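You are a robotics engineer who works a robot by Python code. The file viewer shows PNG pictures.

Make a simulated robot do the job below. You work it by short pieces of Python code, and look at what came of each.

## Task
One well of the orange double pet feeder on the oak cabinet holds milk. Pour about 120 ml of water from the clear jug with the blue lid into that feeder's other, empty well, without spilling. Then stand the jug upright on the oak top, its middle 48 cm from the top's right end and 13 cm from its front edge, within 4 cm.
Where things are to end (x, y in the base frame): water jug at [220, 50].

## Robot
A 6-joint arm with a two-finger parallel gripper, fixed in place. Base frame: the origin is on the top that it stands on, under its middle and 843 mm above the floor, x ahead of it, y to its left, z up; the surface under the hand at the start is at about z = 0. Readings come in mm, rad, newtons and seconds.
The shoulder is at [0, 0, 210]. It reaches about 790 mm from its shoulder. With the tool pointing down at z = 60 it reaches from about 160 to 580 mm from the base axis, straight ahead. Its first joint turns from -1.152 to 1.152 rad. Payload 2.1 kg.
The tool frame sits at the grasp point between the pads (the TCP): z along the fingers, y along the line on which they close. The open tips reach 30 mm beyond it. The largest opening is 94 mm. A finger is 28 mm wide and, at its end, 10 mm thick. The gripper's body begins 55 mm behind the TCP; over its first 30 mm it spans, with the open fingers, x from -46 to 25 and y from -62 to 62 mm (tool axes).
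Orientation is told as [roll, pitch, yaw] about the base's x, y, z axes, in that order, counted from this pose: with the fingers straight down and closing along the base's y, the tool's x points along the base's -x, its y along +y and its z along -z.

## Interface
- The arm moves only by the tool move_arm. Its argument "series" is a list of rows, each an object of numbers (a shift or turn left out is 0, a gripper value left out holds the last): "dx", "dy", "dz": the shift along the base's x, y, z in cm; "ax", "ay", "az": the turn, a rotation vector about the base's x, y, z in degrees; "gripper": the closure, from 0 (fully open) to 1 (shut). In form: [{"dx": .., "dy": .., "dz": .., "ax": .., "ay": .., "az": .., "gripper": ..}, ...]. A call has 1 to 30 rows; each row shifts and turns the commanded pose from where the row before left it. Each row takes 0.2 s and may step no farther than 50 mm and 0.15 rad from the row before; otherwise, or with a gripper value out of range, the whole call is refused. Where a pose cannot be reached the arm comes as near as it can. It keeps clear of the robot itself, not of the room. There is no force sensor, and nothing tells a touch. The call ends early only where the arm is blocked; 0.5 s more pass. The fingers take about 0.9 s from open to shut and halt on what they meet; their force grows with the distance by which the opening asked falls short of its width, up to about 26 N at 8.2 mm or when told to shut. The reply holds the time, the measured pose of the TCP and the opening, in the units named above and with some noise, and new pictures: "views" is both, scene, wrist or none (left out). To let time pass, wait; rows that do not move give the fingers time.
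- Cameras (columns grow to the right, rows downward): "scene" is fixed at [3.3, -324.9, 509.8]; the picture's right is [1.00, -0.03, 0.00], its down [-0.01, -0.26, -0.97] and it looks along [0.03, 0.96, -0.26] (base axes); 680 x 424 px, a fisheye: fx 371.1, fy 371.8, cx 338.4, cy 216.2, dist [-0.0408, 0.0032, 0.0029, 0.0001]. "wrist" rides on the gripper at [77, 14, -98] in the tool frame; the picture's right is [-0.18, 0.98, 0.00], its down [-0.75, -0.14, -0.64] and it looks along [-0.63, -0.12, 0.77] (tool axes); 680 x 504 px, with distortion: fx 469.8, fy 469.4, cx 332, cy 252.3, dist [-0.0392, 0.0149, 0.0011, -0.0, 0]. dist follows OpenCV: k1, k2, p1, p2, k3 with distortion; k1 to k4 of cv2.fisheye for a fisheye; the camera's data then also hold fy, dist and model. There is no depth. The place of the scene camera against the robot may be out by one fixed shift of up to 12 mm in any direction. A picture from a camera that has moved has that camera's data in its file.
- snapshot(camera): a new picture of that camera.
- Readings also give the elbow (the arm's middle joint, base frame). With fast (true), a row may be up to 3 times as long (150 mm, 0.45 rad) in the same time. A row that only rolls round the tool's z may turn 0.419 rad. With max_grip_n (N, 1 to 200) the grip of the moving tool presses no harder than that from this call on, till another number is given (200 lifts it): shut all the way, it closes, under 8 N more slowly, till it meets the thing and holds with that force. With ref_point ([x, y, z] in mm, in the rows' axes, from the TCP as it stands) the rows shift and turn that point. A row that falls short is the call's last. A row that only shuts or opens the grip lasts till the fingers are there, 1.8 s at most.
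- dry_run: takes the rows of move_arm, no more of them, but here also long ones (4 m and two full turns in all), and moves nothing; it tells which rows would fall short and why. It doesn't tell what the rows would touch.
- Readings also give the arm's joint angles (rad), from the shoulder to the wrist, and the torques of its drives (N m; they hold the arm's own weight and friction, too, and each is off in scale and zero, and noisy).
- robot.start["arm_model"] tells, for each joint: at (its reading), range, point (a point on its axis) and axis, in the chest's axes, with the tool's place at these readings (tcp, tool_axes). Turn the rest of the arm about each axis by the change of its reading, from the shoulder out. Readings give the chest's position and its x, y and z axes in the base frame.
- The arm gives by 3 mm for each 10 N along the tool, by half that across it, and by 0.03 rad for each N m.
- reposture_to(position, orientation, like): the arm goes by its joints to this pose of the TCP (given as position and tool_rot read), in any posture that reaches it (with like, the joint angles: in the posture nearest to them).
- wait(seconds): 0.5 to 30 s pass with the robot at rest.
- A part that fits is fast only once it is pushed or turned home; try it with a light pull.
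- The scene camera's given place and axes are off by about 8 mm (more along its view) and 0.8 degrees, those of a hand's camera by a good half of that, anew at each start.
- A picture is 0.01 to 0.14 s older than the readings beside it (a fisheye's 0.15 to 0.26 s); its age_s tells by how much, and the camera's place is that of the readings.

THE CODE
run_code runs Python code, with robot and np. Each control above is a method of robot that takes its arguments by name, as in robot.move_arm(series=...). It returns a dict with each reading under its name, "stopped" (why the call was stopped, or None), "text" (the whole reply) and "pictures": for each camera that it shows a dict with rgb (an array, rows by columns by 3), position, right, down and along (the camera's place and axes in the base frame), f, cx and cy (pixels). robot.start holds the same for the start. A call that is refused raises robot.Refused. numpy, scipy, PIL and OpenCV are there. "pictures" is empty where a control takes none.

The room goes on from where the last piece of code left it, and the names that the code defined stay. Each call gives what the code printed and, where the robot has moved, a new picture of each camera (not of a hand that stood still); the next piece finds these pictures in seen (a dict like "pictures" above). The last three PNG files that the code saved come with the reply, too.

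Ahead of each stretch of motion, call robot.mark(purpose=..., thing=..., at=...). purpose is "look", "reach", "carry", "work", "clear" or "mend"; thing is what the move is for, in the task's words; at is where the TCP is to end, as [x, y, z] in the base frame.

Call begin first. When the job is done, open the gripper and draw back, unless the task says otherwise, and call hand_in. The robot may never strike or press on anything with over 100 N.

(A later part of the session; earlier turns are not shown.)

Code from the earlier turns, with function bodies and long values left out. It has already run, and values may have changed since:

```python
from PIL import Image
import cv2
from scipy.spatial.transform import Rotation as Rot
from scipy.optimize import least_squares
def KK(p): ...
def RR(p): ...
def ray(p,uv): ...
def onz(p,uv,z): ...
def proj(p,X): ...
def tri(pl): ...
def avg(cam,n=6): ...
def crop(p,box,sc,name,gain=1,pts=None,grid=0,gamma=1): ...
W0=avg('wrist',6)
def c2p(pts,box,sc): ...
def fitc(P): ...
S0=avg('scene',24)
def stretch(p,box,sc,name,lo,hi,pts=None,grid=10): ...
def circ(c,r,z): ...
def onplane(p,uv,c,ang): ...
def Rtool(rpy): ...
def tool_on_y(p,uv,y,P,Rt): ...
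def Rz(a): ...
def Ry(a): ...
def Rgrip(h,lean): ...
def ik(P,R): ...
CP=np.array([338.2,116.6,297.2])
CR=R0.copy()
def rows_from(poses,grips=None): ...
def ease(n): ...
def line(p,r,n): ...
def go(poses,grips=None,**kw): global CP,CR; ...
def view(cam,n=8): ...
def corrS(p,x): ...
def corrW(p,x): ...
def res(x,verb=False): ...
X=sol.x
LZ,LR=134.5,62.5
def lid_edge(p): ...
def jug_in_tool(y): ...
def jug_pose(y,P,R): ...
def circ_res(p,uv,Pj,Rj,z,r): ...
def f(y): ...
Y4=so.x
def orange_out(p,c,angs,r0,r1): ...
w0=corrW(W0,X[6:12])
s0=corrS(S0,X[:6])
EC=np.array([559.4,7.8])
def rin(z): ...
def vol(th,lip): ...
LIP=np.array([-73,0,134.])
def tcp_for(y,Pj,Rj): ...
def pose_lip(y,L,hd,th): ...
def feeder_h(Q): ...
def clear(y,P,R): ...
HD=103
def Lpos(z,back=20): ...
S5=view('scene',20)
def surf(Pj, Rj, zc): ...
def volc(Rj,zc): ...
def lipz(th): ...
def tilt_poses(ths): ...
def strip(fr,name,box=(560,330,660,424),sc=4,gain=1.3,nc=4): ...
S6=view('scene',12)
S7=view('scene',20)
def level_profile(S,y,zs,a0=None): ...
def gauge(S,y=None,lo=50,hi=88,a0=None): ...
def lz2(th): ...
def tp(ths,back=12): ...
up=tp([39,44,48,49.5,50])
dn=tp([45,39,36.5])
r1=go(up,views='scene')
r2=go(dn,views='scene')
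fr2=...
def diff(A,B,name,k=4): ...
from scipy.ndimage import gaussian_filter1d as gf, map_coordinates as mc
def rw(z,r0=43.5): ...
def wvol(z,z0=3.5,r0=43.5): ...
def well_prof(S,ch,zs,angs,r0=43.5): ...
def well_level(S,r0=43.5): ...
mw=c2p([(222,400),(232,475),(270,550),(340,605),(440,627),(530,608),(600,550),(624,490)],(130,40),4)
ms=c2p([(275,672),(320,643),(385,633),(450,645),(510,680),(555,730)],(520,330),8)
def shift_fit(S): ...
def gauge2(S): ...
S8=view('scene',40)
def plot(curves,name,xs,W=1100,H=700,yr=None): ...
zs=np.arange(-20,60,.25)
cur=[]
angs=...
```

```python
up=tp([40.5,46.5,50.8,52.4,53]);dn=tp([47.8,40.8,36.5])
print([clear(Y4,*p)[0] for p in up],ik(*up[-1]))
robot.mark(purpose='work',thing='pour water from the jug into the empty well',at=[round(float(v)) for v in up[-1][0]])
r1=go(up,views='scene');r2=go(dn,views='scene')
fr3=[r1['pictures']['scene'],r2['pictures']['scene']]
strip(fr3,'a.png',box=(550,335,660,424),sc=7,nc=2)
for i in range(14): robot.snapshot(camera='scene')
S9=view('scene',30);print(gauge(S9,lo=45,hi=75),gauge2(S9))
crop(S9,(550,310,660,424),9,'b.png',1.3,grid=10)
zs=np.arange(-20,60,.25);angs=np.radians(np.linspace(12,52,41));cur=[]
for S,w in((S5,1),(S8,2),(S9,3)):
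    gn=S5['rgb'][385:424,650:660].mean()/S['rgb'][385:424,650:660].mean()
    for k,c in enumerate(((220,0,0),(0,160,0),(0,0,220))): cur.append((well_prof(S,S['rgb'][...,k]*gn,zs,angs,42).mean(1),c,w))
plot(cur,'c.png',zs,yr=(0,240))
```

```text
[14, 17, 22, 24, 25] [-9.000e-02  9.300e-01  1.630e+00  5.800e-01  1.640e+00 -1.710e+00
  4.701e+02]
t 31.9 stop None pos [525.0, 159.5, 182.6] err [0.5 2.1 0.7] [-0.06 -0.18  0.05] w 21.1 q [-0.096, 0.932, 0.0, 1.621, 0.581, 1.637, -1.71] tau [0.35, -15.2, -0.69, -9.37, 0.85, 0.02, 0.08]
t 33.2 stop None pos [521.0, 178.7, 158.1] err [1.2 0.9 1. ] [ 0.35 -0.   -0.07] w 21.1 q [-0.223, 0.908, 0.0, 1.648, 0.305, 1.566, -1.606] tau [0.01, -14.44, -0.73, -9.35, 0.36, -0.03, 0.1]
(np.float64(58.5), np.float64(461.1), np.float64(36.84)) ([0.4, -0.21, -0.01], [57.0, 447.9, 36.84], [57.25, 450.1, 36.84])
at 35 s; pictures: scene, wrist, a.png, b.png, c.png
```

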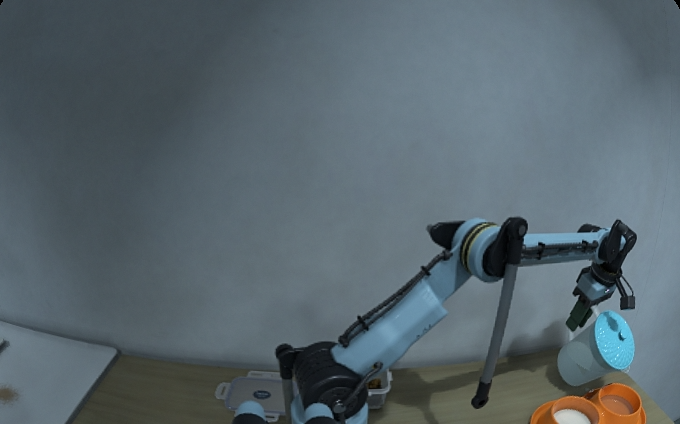

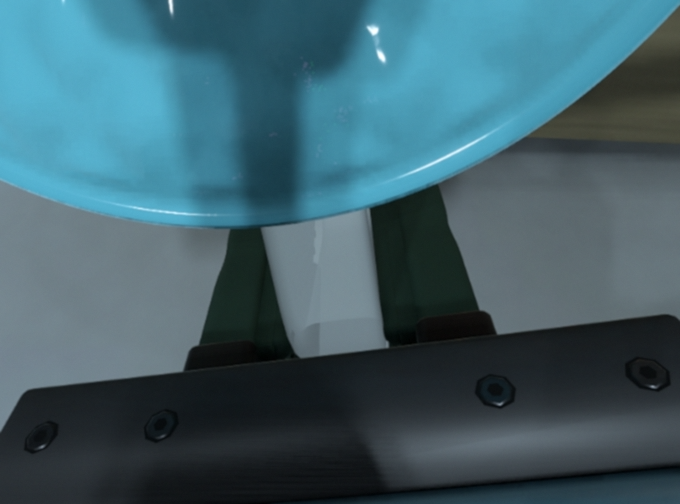

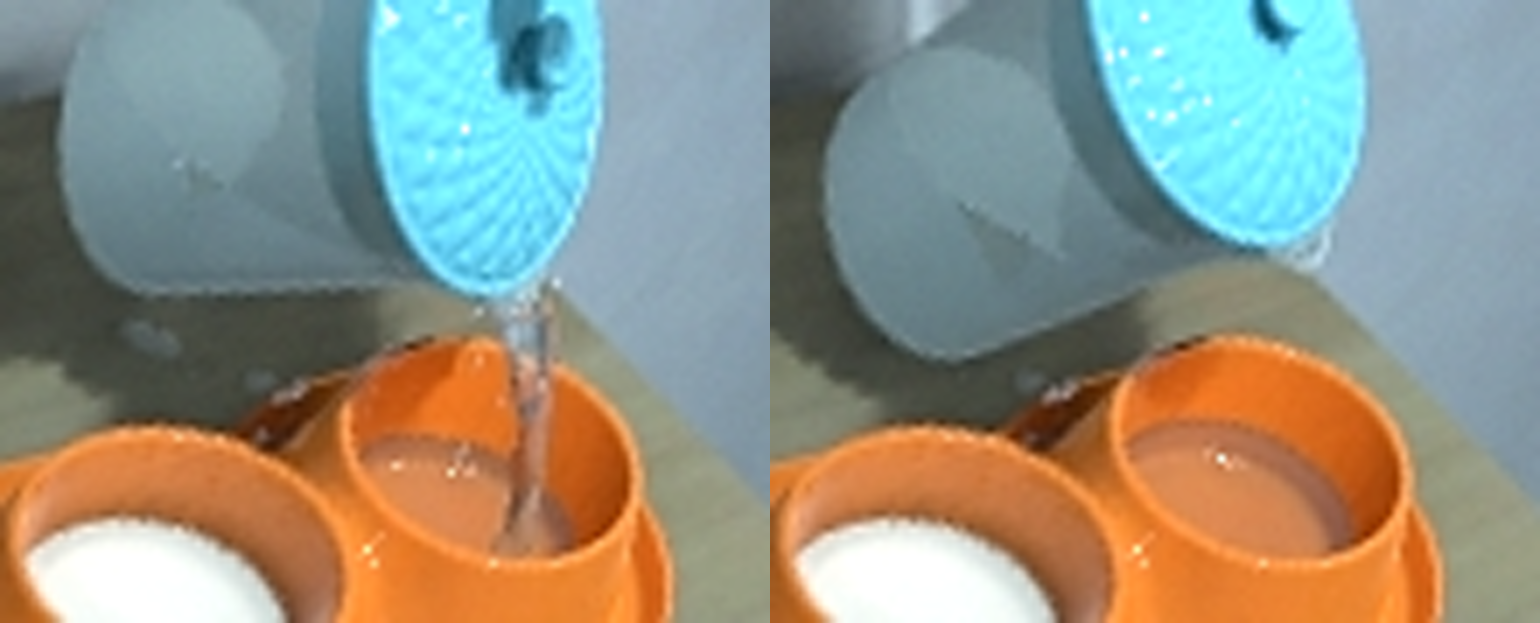

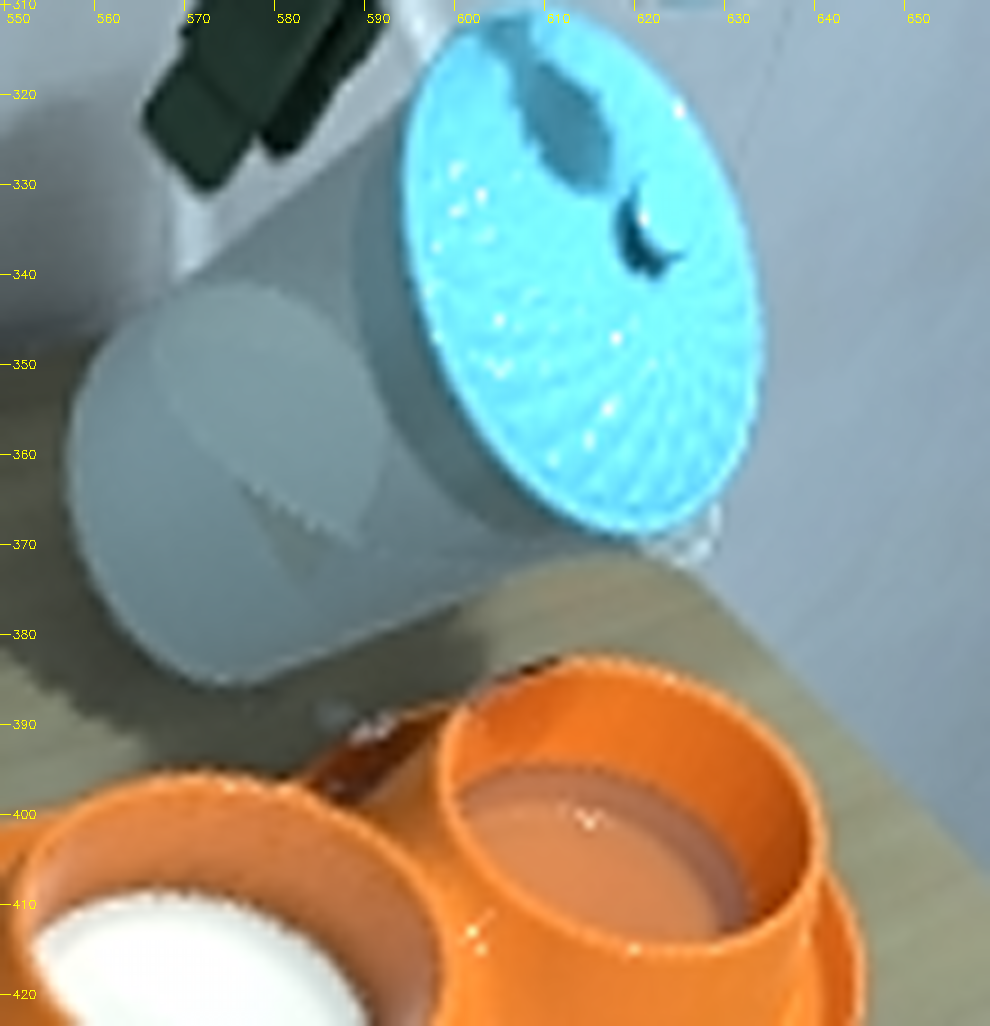

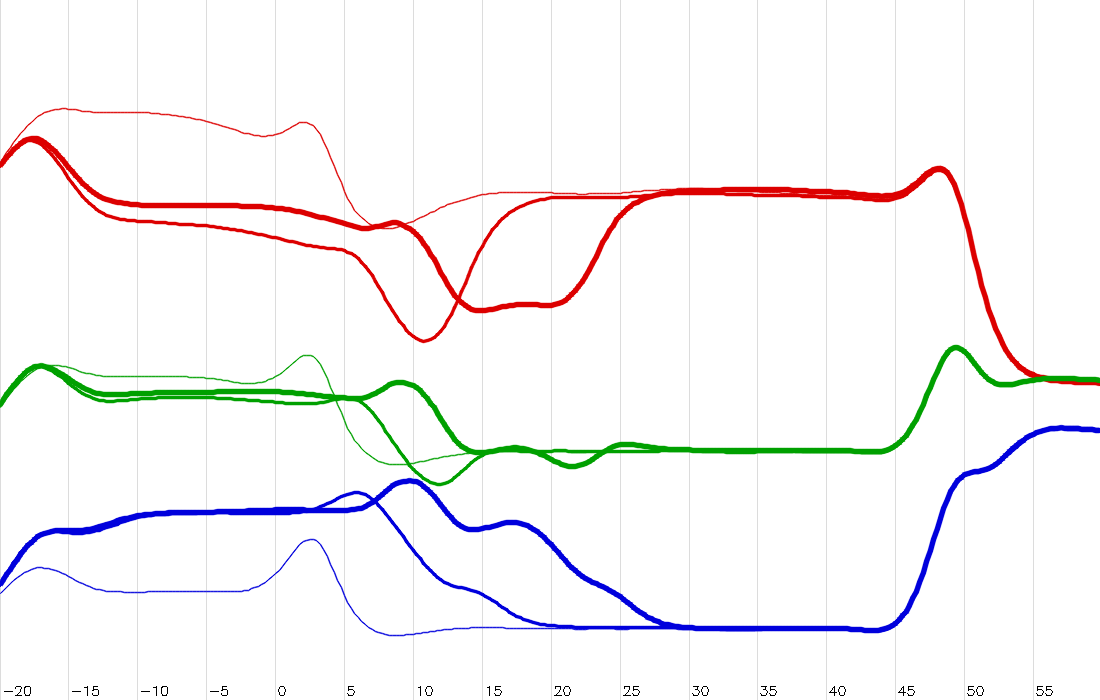

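```python
print('box',np.round(onz(s0,[(381,408)],0)),np.round(onz(s0,[(389,391),(388,362),(391,378)],55)),'seen to',np.round(onz(s0,[(420,423),(460,423),(500,423)],0)))
Pj0,Rj0=jug_pose(Y4,CP,CR);L0=Pj0+Rj0@LIP
B1=np.array([385,78,76.]);R1=Rz(HD);L1=B1+R1@LIP
def sm_(x): x=np.clip(x,0,1);return (1-np.cos(np.pi*x))/2
n=16;ps=[]
for i in range(1,n+1):
    u=i/n;th=36.5*(1-sm_(u/.85));a=sm_((u-.12)/.88);b=sm_(u/.75)
    L=np.r_[L0[:2]+(L1[:2]-L0[:2])*a,L0[2]+(L1[2]-L0[2])*b]
    ps.append(pose_lip(Y4,L,HD,th))
for P,R in ps:
    Pj,Rj=jug_pose(Y4,P,R);print(np.round(P),np.round(Pj),np.round(Pj+Rj@LIP),round(np.degrees(np.arccos(min(1,Rj[2,2])))),clear(Y4,P,R),ik(P,R).tolist())
dr=robot.dry_run(series=rows_from(ps))['text'];print(dr)
PF,RF=tcp_for(Y4,np.array([220,50,0.]),Rz(HD));print(PF,ik(PF,RF))
```

```text
box [[102. 160.  -0.]] [[111. 149.  55.]
 [122. 238.  55.]
 [120. 186.  55.]] seen to [[168. 110.   0.]
 [242.  96.   0.]
 [318.  77.   0.]]
[520. 178. 157.] [526. 154.  43.] [557.  19. 109.] 36 (13, 196) [-0.23, 0.9, 1.65, 0.29, 1.57, -1.6, 465.45]
[519. 179. 159.] [526. 152.  45.] [557.  19. 114.] 35 (16, 195) [-0.24, 0.9, 1.64, 0.27, 1.56, -1.59, 466.18]
[517. 181. 160.] [524. 149.  48.] [554.  19. 122.] 32 (21, 193) [-0.26, 0.89, 1.64, 0.23, 1.56, -1.57, 465.3]
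[510. 182. 162.] [519. 145.  52.] [548.  19. 133.] 29 (27, 189) [-0.28, 0.86, 1.65, 0.17, 1.56, -1.55, 461.37]
[501. 183. 164.] [511. 139.  56.] [539.  18. 145.] 26 (33, 185) [-0.31, 0.81, 1.67, 0.11, 1.56, -1.52, 454.65]
[488. 183. 165.] [500. 131.  61.] [527.  17. 158.] 22 (32, 179) [-0.34, 0.75, 1.7, 0.04, 1.56, -1.48, 445.47]
[473. 181. 166.] [487. 123.  66.] [512.  16. 172.] 17 (33, 171) [-0.38, 0.69, 1.73, -0.03, 1.57, -1.45, 434.24]
[457. 179. 166.] [473. 114.  71.] [496.  15. 184.] 13 (17, 163) [-0.42, 0.64, 1.77, -0.11, 1.59, -1.41, 421.44]
[440. 176. 165.] [457. 105.  75.] [478.  13. 195.] 9 (17, 155) [-0.45, 0.58, 1.82, -0.17, 1.6, -1.38, 407.6]
[424. 173. 164.] [442.  96.  77.] [461.  12. 203.] 6 (23, 147) [-0.48, 0.53, 1.86, -0.23, 1.62, -1.35, 393.33]
[408. 169. 161.] [427.  89.  79.] [445.  10. 208.] 3 (27, 142) [-0.51, 0.49, 1.9, -0.27, 1.64, -1.32, 379.3]
[394. 167. 157.] [413.  83.  78.] [430.   9. 210.] 1 (28, 141) [-0.54, 0.45, 1.95, -0.3, 1.66, -1.3, 366.17]
[382. 165. 154.] [402.  80.  76.] [418.   8. 210.] 0 (27, 140) [-0.56, 0.42, 1.98, -0.32, 1.67, -1.29, 355.21]
[373. 164. 154.] [393.  79.  76.] [409.   7. 210.] 0 (27, 140) [-0.57, 0.39, 1.99, -0.32, 1.68, -1.28, 347.5]
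[367. 163. 154.] [387.  78.  76.] [403.   7. 210.] 0 (27, 139) [-0.57, 0.37, 2.0, -0.32, 1.68, -1.27, 342.83]
[365. 163. 154.] [385.  78.  76.] [401.   7. 210.] 0 (27, 139) [-0.57, 0.37, 2.0, -0.32, 1.68, -1.27, 341.25]
every row is in reach
[199.99217359 135.08836774  77.57857399] [-8.2000e-01  7.0000e-02  2.4800e+00 -2.9000e-01  1.7500e+00 -1.0300e+00
  1.7851e+02]
at 35 s; pictures: scene, wrist
```

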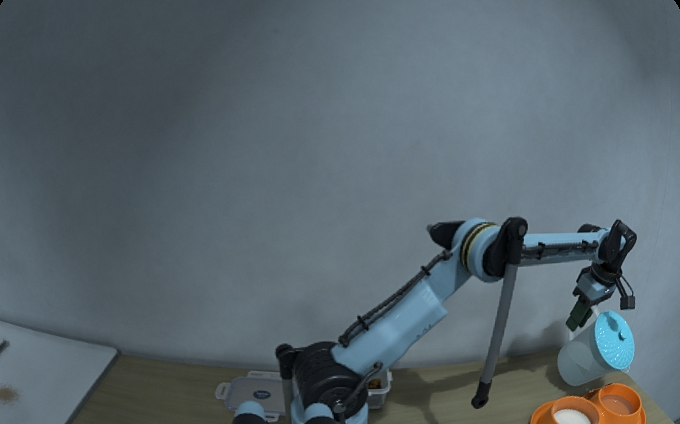

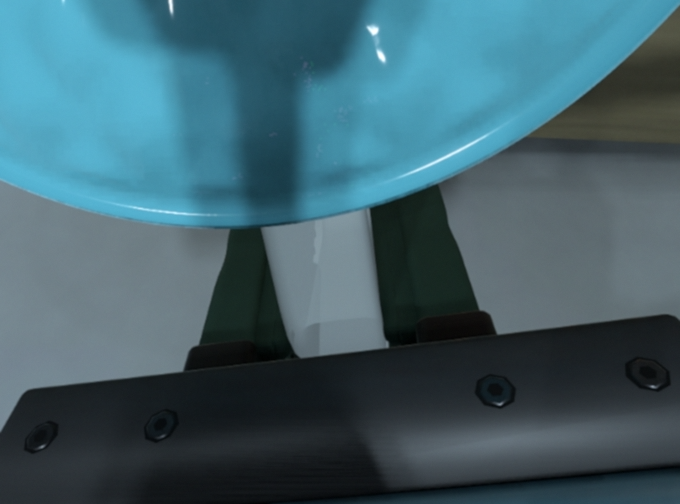

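```python
obs=[((-0.311,0.475,1.812),(437,374.5)),((-0.349,0.595,2.21),(449.5,375.5)),((-0.326,0.51,2.094),(439.5,374)),((-0.309,0.913,1.627),(477,394)),((-0.225,0.908,1.65),(481,401))]
def rodend(q,x): return Rz(-np.degrees(q[0]))@np.array([250*np.sin(q[1])+x[0],x[1],210+250*np.cos(q[1])+x[2]])
so=least_squares(lambda x:np.concatenate([proj(s0,rodend(q,x))[0]-uv for q,uv in obs]),[0,-50,-200]);print(np.round(so.x),np.round(so.fun,1));XR=so.x
B1=np.array([360,72,72.]);L1=B1+R1@LIP
n=18;ps=[]
for i in range(1,n+1):
    u=i/n;th=36.5*(1-sm_(u/.75));a=sm_((u-.1)/.9);b=sm_(u/.7)
    B=np.r_[Pj0[0]+(B1[0]-Pj0[0])*a,Pj0[1]+(B1[1]-Pj0[1])*(.45*b+.55*a**2.5),Pj0[2]+(B1[2]-Pj0[2])*b]
    ps.append(tcp_for(Y4,B,Rz(HD)@Ry(-th)))
def rodgap(P,R):
    q=ik(P,R);Pj,Rj=jug_pose(Y4,P,R);e=rodend(q,XR);return round(np.hypot(*(e-Pj)[:2])-63),round(e[2]-Pj[2]-160)
for P,R in ps[1::2]:
    Pj,Rj=jug_pose(Y4,P,R);print(np.round(P),np.round(Pj),np.round(Pj+Rj@LIP),round(np.degrees(np.arccos(min(1,Rj[2,2])))),clear(Y4,P,R),rodgap(P,R))
print(rodgap(PF,RF))
dr=robot.dry_run(series=rows_from(ps))['text'];print(dr)
if 'every row' in dr and min(clear(Y4,*p)[0] for p in ps)>=12:
    robot.mark(purpose='carry',thing='water jug',at=[round(float(v)) for v in ps[-1][0]])
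    r=go(ps)
    W10=view('wrist',4);S10=view('scene',20);w10=corrW(W10,X[6:12])
    crop(W10,(0,0,680,400),2,'a.png',1.5,proj(w10,circ((220,50),51,0)),grid=20)
    crop(S10,(490,300,680,424),7,'b.png',1.3,proj(s0,circ((220,50),51,0)),grid=10)
```

```text
[  17.  -43. -220.] [-0.7  0.1 -0.1 -0.5  0.9  0.3 -0.3 -0.2  0.1  0.3]
[519. 179. 158.] [526. 152.  44.] [556.  19. 113.] 35 (16, 194) (277, -59)
[509. 183. 160.] [518. 146.  49.] [547.  20. 131.] 29 (25, 191) (273, -54)
[487. 188. 160.] [500. 137.  56.] [526.  23. 154.] 21 (38, 184) (263, -45)
[457. 191. 159.] [473. 126.  63.] [495.  27. 177.] 13 (28, 175) (249, -37)
[423. 190. 155.] [441. 113.  69.] [461.  29. 195.] 6 (15, 163) (234, -28)
[390. 183. 151.] [410.  99.  72.] [427.  25. 204.] 1 (22, 157) (219, -20)
[364. 172. 150.] [384.  86.  72.] [400.  15. 206.] 0 (23, 147) (212, -10)
[346. 161. 150.] [366.  76.  72.] [383.   5. 206.] 0 (23, 137) (208, -4)
[340. 157. 150.] [360.  72.  72.] [376.   1. 206.] 0 (23, 133) (208, -2)
(110, 80)
every row is in reach
t 38.7 stop None pos [339.3, 158.7, 152.2] err [-0.7  1.6  2.6] [0.34 0.   0.08] w 20.9 q [-0.595, 0.278, 0.0, 2.044, -0.312, 1.681, -1.251] tau [0.26, -9.18, -0.69, -8.09, -1.17, 0.43, 0.09]
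at 39 s; pictures: scene, wrist, a.png, b.png
```

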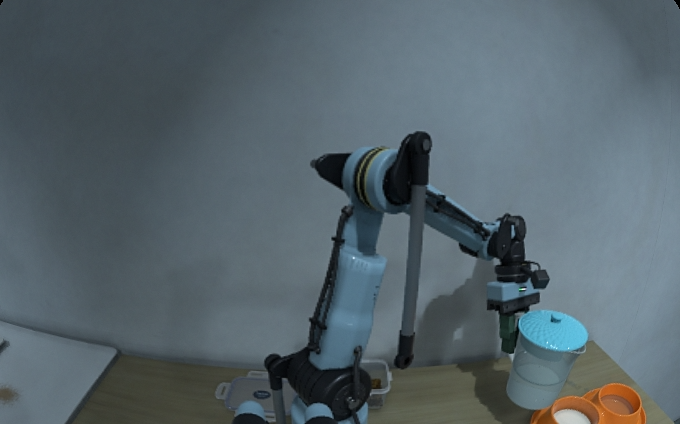

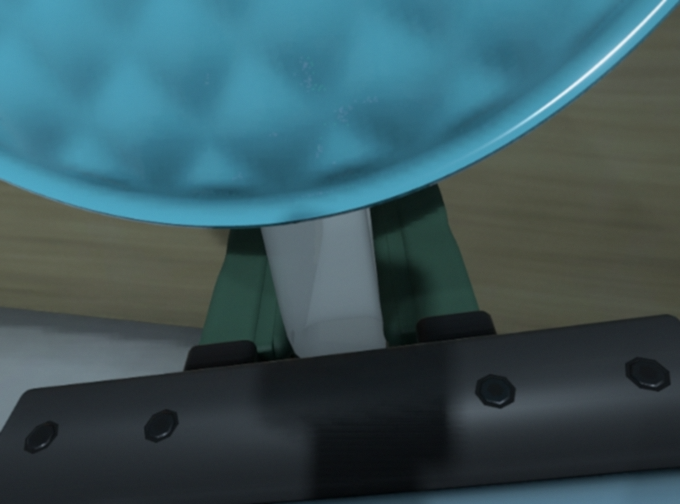

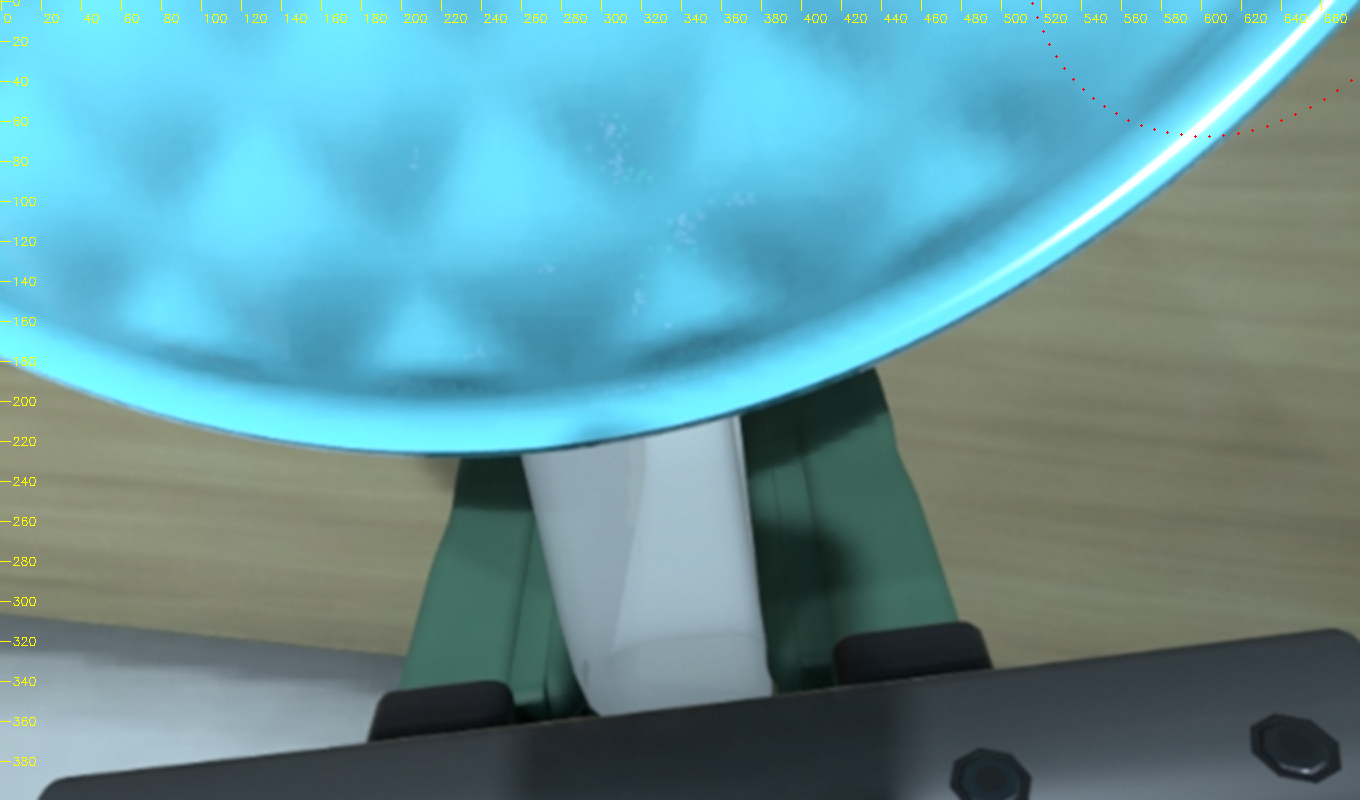

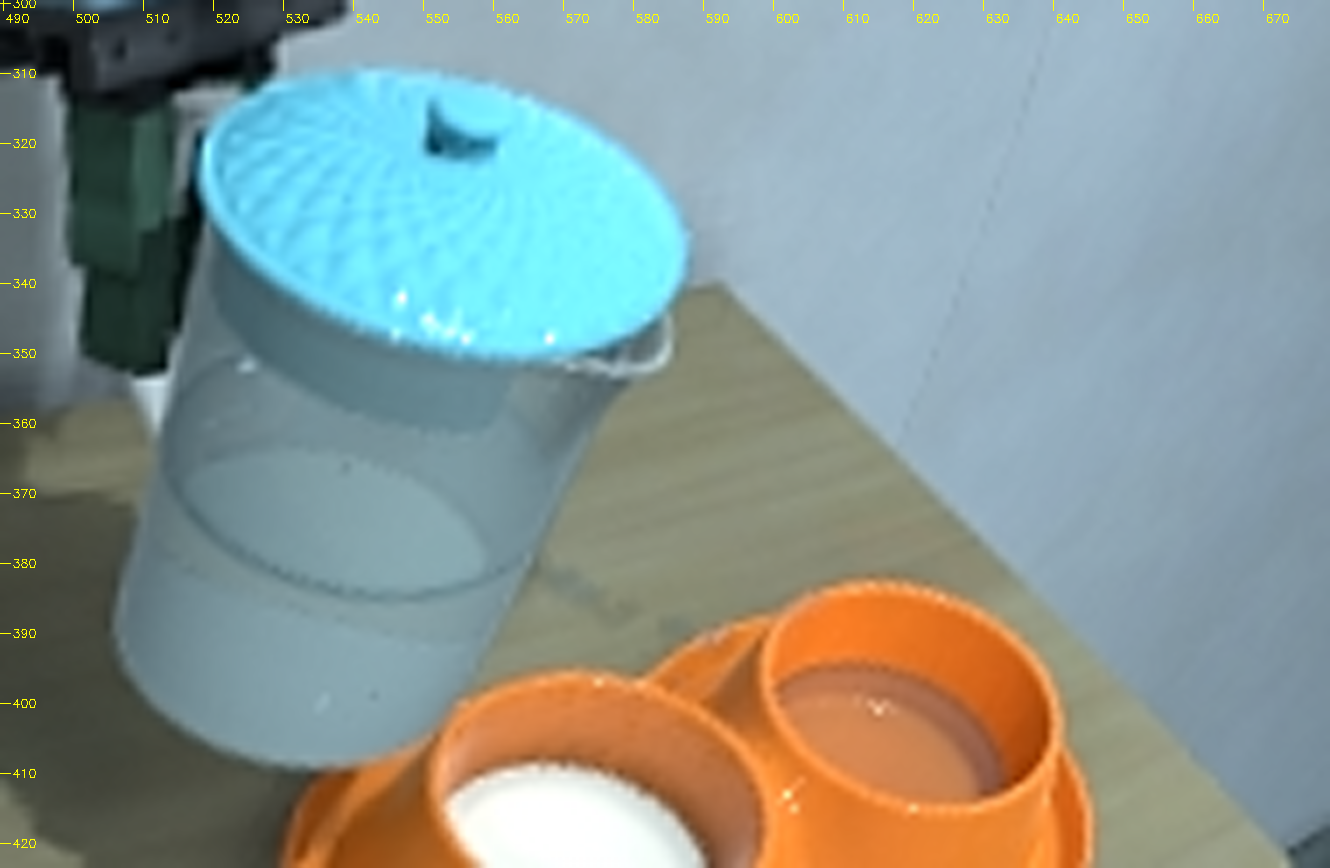

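```python
s10=corrS(S10,X[:6])
l10=c2p([(198,175),(215,228),(270,280),(350,325),(440,352),(520,360),(600,350),(665,310),(690,250),(670,200),(215,118)],(490,300),7)
b10=c2p([(115,640),(135,690),(185,735),(250,762),(320,770),(390,758)],(490,300),7)
e=lid_edge(W10)
def f(y):
    Pj,Rj=jug_pose(y,W10['P'],W10['R'])
    return np.r_[circ_res(w10,e,Pj,Rj,LZ,LR)/.5,circ_res(s10,l10,Pj,Rj,LZ+1.5,LR+1)/1.5,circ_res(s10,b10,Pj,Rj,2,50.9)/1.5,(y[1:]-Y4[1:])/.7]
so=least_squares(f,Y4,loss='soft_l1');Y10=so.x;print(np.round(Y10,2),np.round(so.fun[len(e):],1))
Pj,Rj=jug_pose(Y10,W10['P'],W10['R']);print(Pj,Rj[:,2])
def wall_z(s,uv,Pj,Rj):
    o=(s['position']-Pj)@Rj;out=[]
    for d in ray(s,uv)@Rj:
        tt=np.arange(300,1100,.1);Q=o+tt[:,None]*d;k=np.nonzero(np.hypot(Q[:,0],Q[:,1])<rin(Q[:,2]))[0];out.append(Q[k[0],2] if len(k) else np.nan)
    return np.round(out,1)
print('now',wall_z(s10,c2p([(200,523),(260,567),(330,593),(390,599),(450,591),(500,572)],(490,300),7),Pj,Rj))
print('start',wall_z(s0,c2p([(250,570),(330,603),(400,619),(470,626),(540,618)],(435,305),10),np.array([300.6,219.7,0]),np.eye(3)))
print([(z,round(volc(np.eye(3),z))) for z in(58,60,62,64,74,76,78)])
PF,RF=tcp_for(Y10,np.array([220,50,-1.5]),Rz(HD))
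n=15;ps=[];rv=Rot.from_matrix(RF@CR.T).as_rotvec()
for i in range(1,n+1):
    u=i/n;a=sm_(u/.75);b=sm_((u-.2)/.8)
    ps.append((np.r_[CP[:2]+(PF-CP)[:2]*a,CP[2]+(PF-CP)[2]*b],Rot.from_rotvec(rv*a).as_matrix()@CR))
print([clear(Y10,*p)[0] for p in ps],PF,robot.dry_run(series=rows_from(ps))['text'])
```

```text
[ 7.54 -1.    0.36  0.69 -0.11 -1.75] [-2.  -1.6 -1.6 -0.7  0.3  1.1  1.8  1.4  1.6  1.1 -0.5 -1.2 -0.6 -0.3
 -0.4 -0.6 -0.5 -2.1  0.4  0.1  0.3 -0.2]
[359.10470875  72.54489209  74.62154287] [ 0.00320998 -0.00484715  0.9999831 ]
now [61.7 60.6 60.  60.2 60.8 60.5]
start [77.2 77.5 77.2 76.2 75.8]
[(58, 447), (60, 465), (62, 482), (64, 500), (74, 591), (76, 609), (78, 628)]
[23, 25, 41, 58, 67, 62, 54, 45, 35, 26, 17, 9, 3, 0, -1] [199.85697207 136.50905397  75.59596698] every row is in reach
at 39 s; pictures: scene, wrist
```

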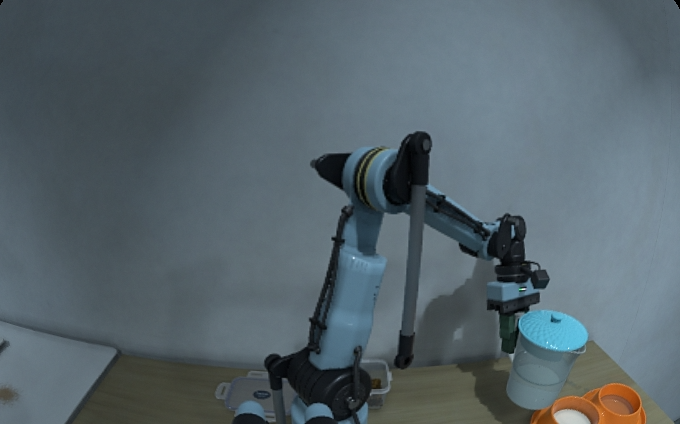

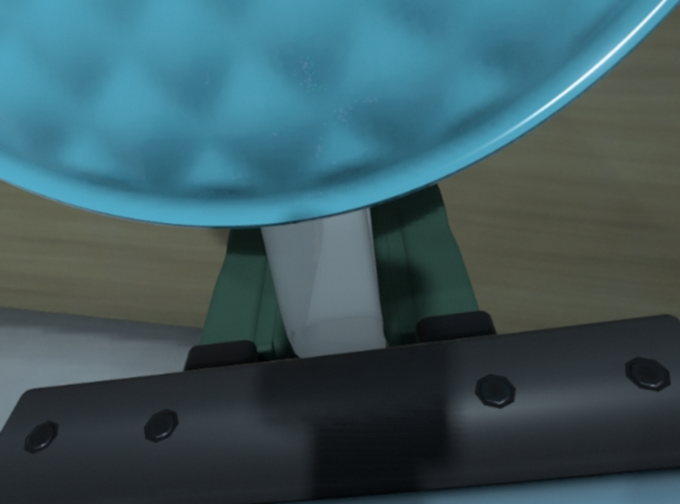

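```python
robot.mark(purpose='carry',thing='water jug',at=[round(float(v)) for v in PF])
r=go(ps)
W11=view('wrist',4);S11=view('scene',10)
def edge_shift(A,B):
    a=dict(lid_edge(A).tolist());b=dict(lid_edge(B).tolist());return np.median([a[k]-b[k] for k in a if k in b])
print('lid edge shift',edge_shift(W11,W10));Pj,Rj=jug_pose(Y10,W11['P'],W11['R']);print(Pj,Rj[:,2])
s11=corrS(S11,X[:6])
crop(S11,(380,280,560,424),6,'a.png',1.4,np.vstack([proj(s11,circ((220,50),LR+.5,LZ+1)),proj(s11,circ((220,50),51,0))]),grid=10)
```

```text
t 41.8 stop None pos [199.3, 137.8, 76.7] err [-0.6  1.3  1.1] [-0.22 -0.17 -0.04] w 21.3 q [-0.836, 0.075, 0.0, 2.485, -0.29, 1.756, -1.019] tau [0.66, -5.58, -0.73, -5.92, -0.78, 0.16, 0.07]
lid edge shift 0.17864514887332916
[ 2.19610805e+02  5.09796507e+01 -1.00573000e-03] [-0.0029888   0.00386051  0.99998808]
at 42 s; pictures: scene, wrist, a.png
```

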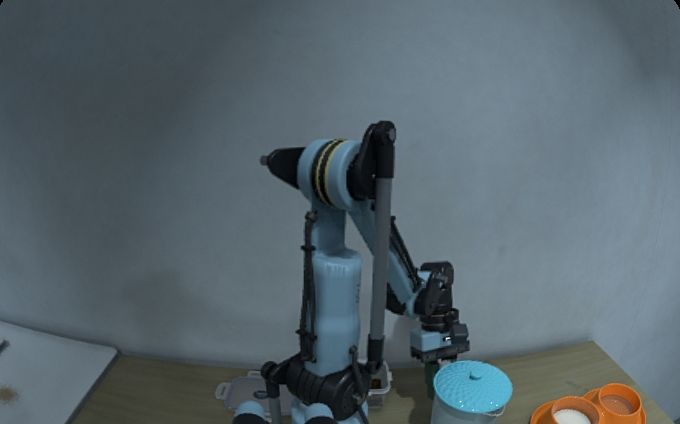

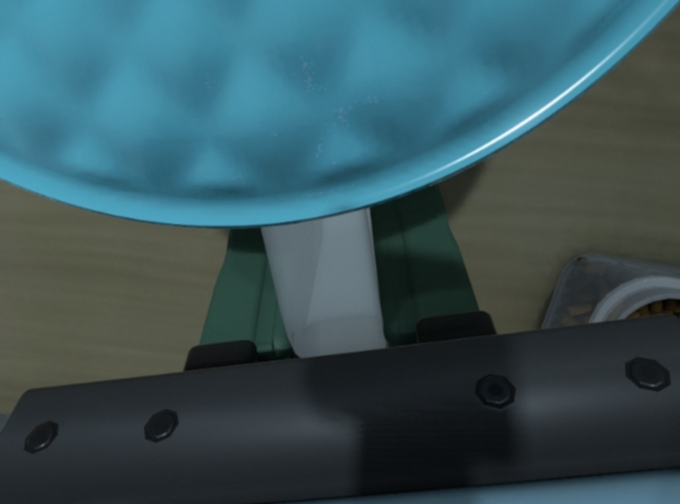

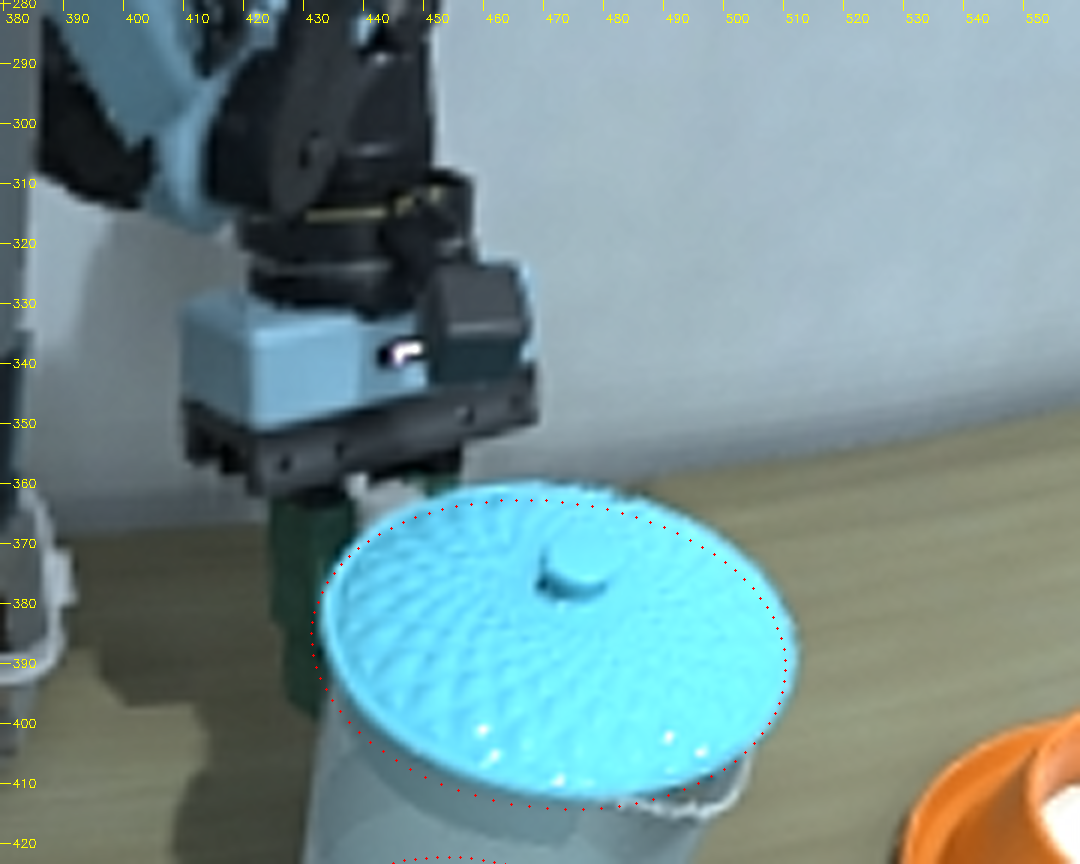

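```python
tg=CP+[0,0,-3.5]
robot.mark(purpose='carry',thing='water jug',at=[round(float(v)) for v in tg])
r=go(line(tg,CR,2))
W12=view('wrist',4);S12=view('scene',10)
print('lid edge shift',edge_shift(W12,W11));Pj,Rj=jug_pose(Y10,W12['P'],W12['R']);print(Pj,Rj[:,2])
crop(S12,(380,280,560,424),6,'a.png',1.4,np.vstack([proj(s11,circ((220,50),LR+.5,LZ+1))]),grid=10)
def reg(A,B,box):
    x0,y0,x1,y1=box;a=A['rgb'][y0:y1,x0:x1].mean(2).astype(np.float32);b=B['rgb'][y0:y1,x0:x1].mean(2).astype(np.float32)
    return np.round(cv2.findTransformECC(a,b,np.eye(2,3,dtype=np.float32),cv2.MOTION_TRANSLATION)[1][:,2],2)
print('lid',reg(S11,S12,(470,352,520,420)),'hand',reg(S11,S12,(405,315,470,358)))
```

```text
t 42.5 stop None pos [198.7, 137.7, 76.8] err [-1.2  1.2  4.7] [-0.75 -0.2  -0.25] w 21.3 q [-0.841, 0.086, 0.0, 2.489, -0.295, 1.763, -1.012] tau [0.42, -4.55, -0.7, -3.38, -0.06, -0.19, 0.05]
lid edge shift 0.03757487237453461
[218.7247662   50.1048048    0.90904775] [-0.00341402  0.01305505  0.99990895]
lid [-0.75 -0.45] hand [-0.74  0.13]
at 43 s; pictures: scene, wrist, a.png
```

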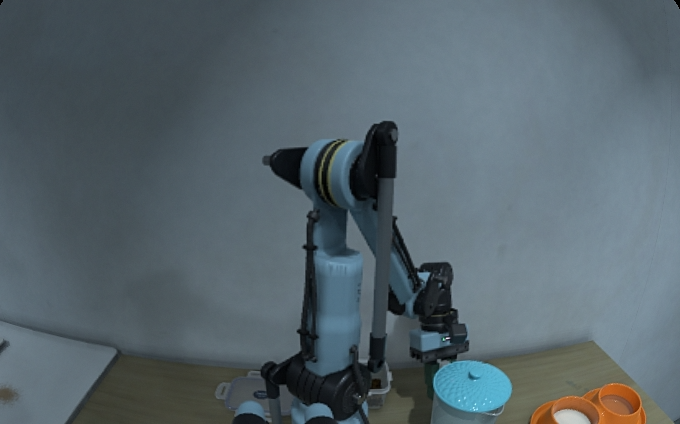

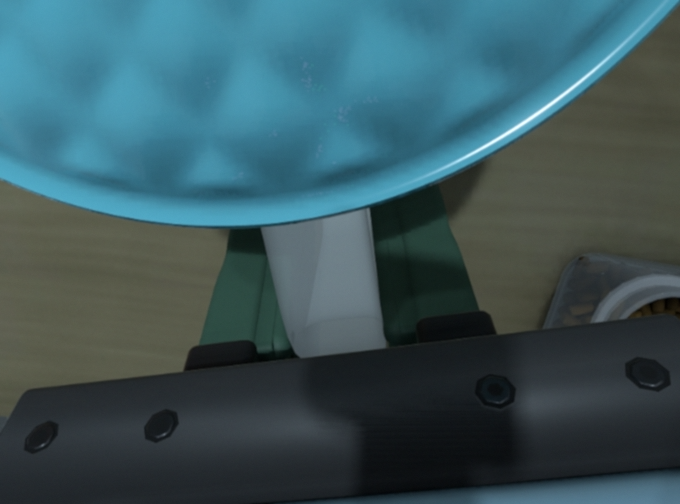

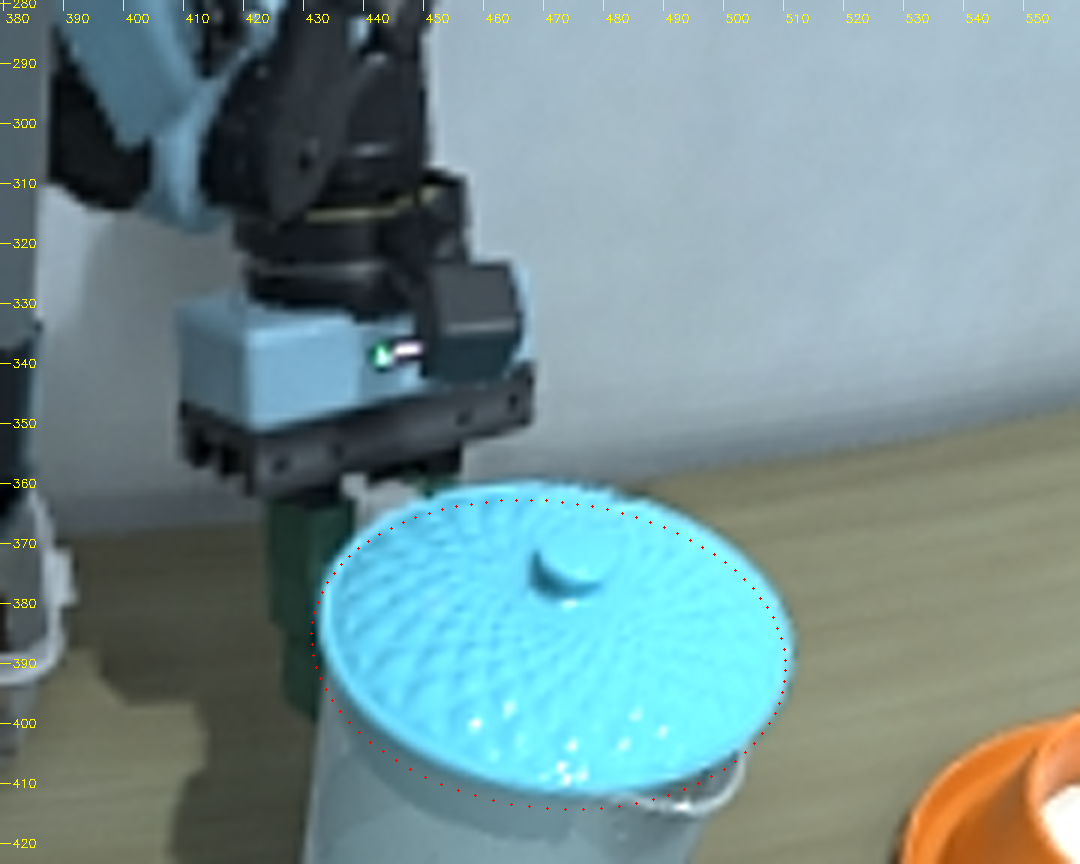

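```python
u_=Rz(HD)@np.array([1.,0,0]);P_=CP+[0,0,3.5];n=8
ps=[(P_,CR)];gr=[.4]
ps+=[(P_,CR)]*3;gr+=[.4]*3
for i in range(1,n+1):
    ps.append((P_+u_*26*sm_(i/n/.7)+np.array([0,0,150*sm_(i/n)]),CR));gr.append(float(np.interp(i,[0,3,n],[.4,.4,0])))
print(robot.dry_run(series=rows_from(ps,gr))['text'])
robot.mark(purpose='clear',thing='water jug',at=[round(float(v)) for v in ps[-1][0]])
r=go(ps,gr)
W13=view('wrist',4);S13=view('scene',20);w13=corrW(W13,X[6:12])
crop(S13,(400,300,680,424),5,'a.png',1.3,grid=10)
crop(W13,(0,0,680,400),2,'b.png',1.5,proj(w13,circ((220,50),LR,LZ)),grid=20)
print('lid',reg(S11,S13,(470,352,520,420)),'feeder',reg(S0,S13,(528,396,560,424)),reg(S0,S13,(625,380,650,403)))
```

```text
every row is in reach
t 45.3 stop None pos [192.4, 161.6, 226.6] err [-1.6 -0.2  1. ] [-0.11  0.08 -0.06] w 94.1 q [-0.904, -0.241, 0.0, 1.74, -0.271, 1.773, -0.951] tau [0.09, -4.11, -0.72, -7.31, -0.36, 0.23, 0.11]
lid [-0.06 -0.07] feeder [-0.02 -0.01] [-0.06  0.  ]
at 45 s; pictures: scene, wrist, a.png, b.png
```

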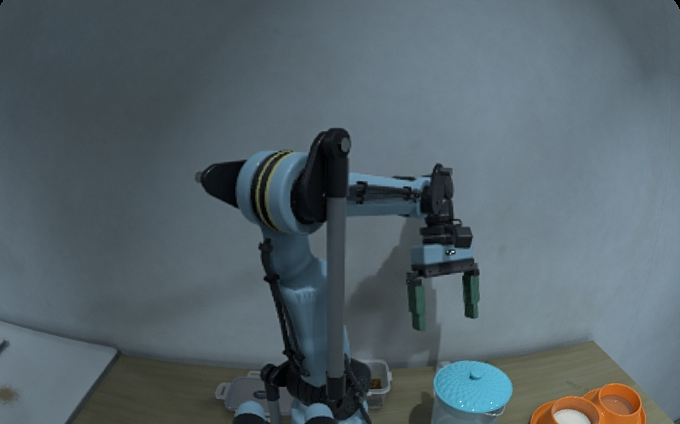

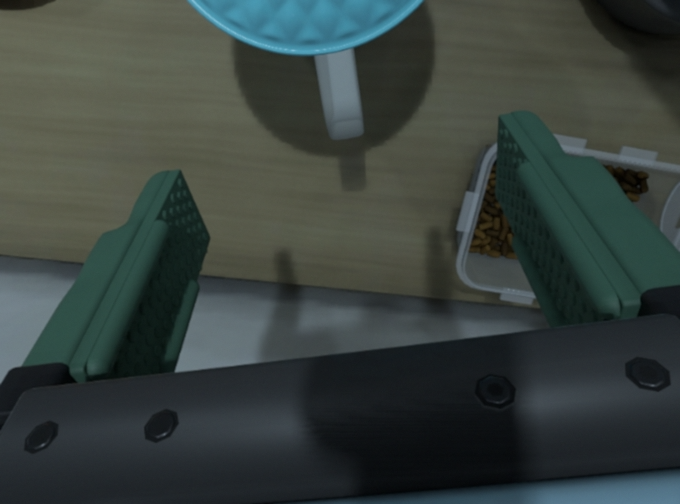

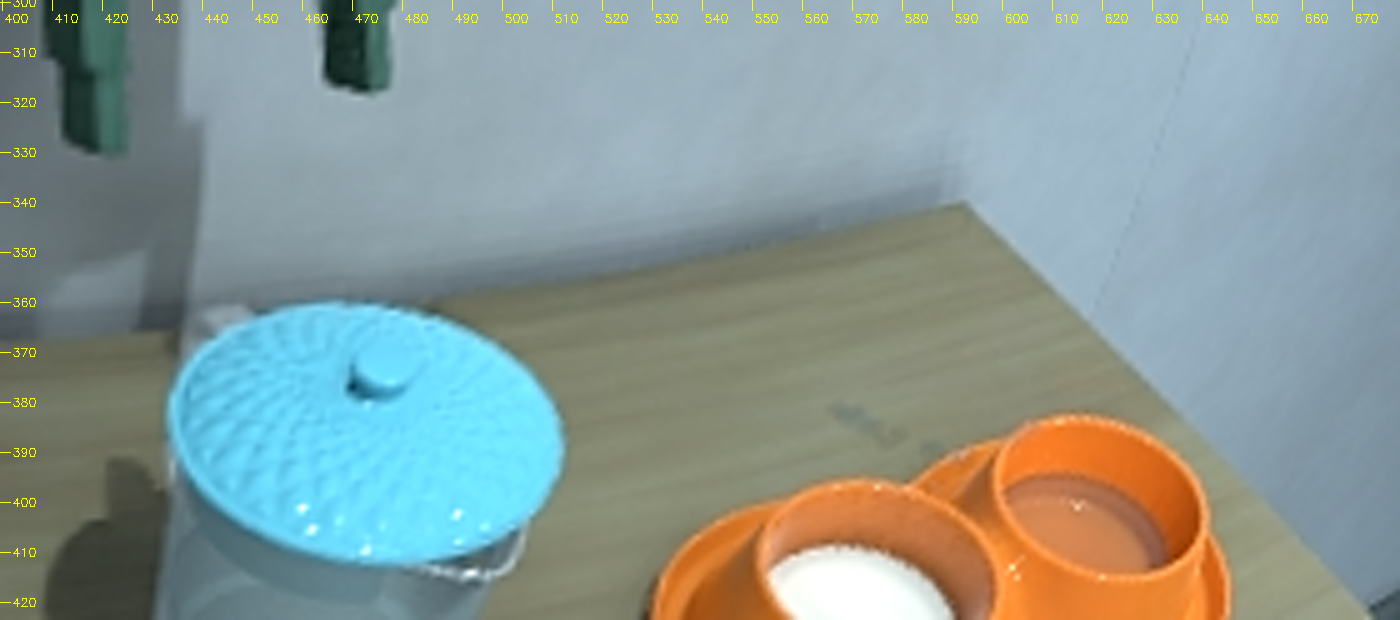

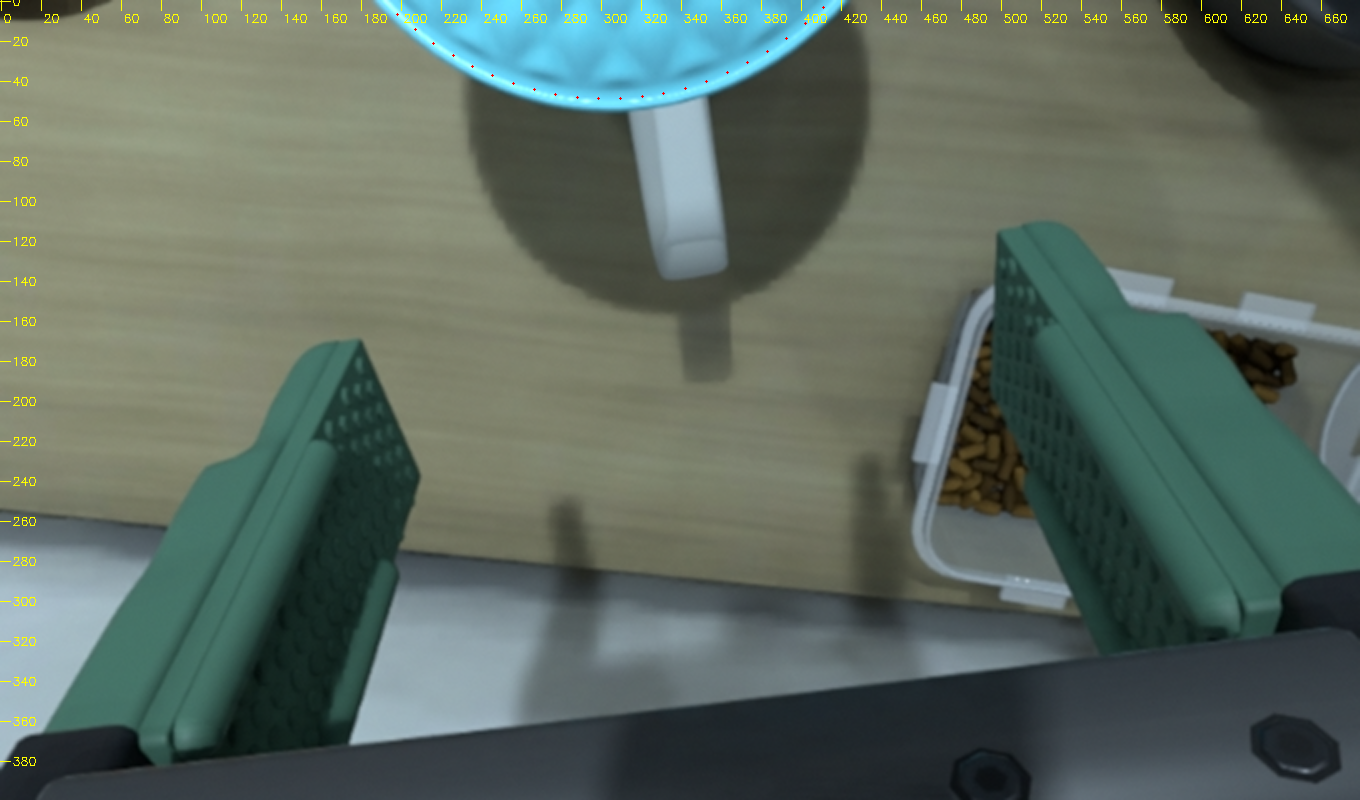

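Request:
hand_in()

```text
Handed in.
```

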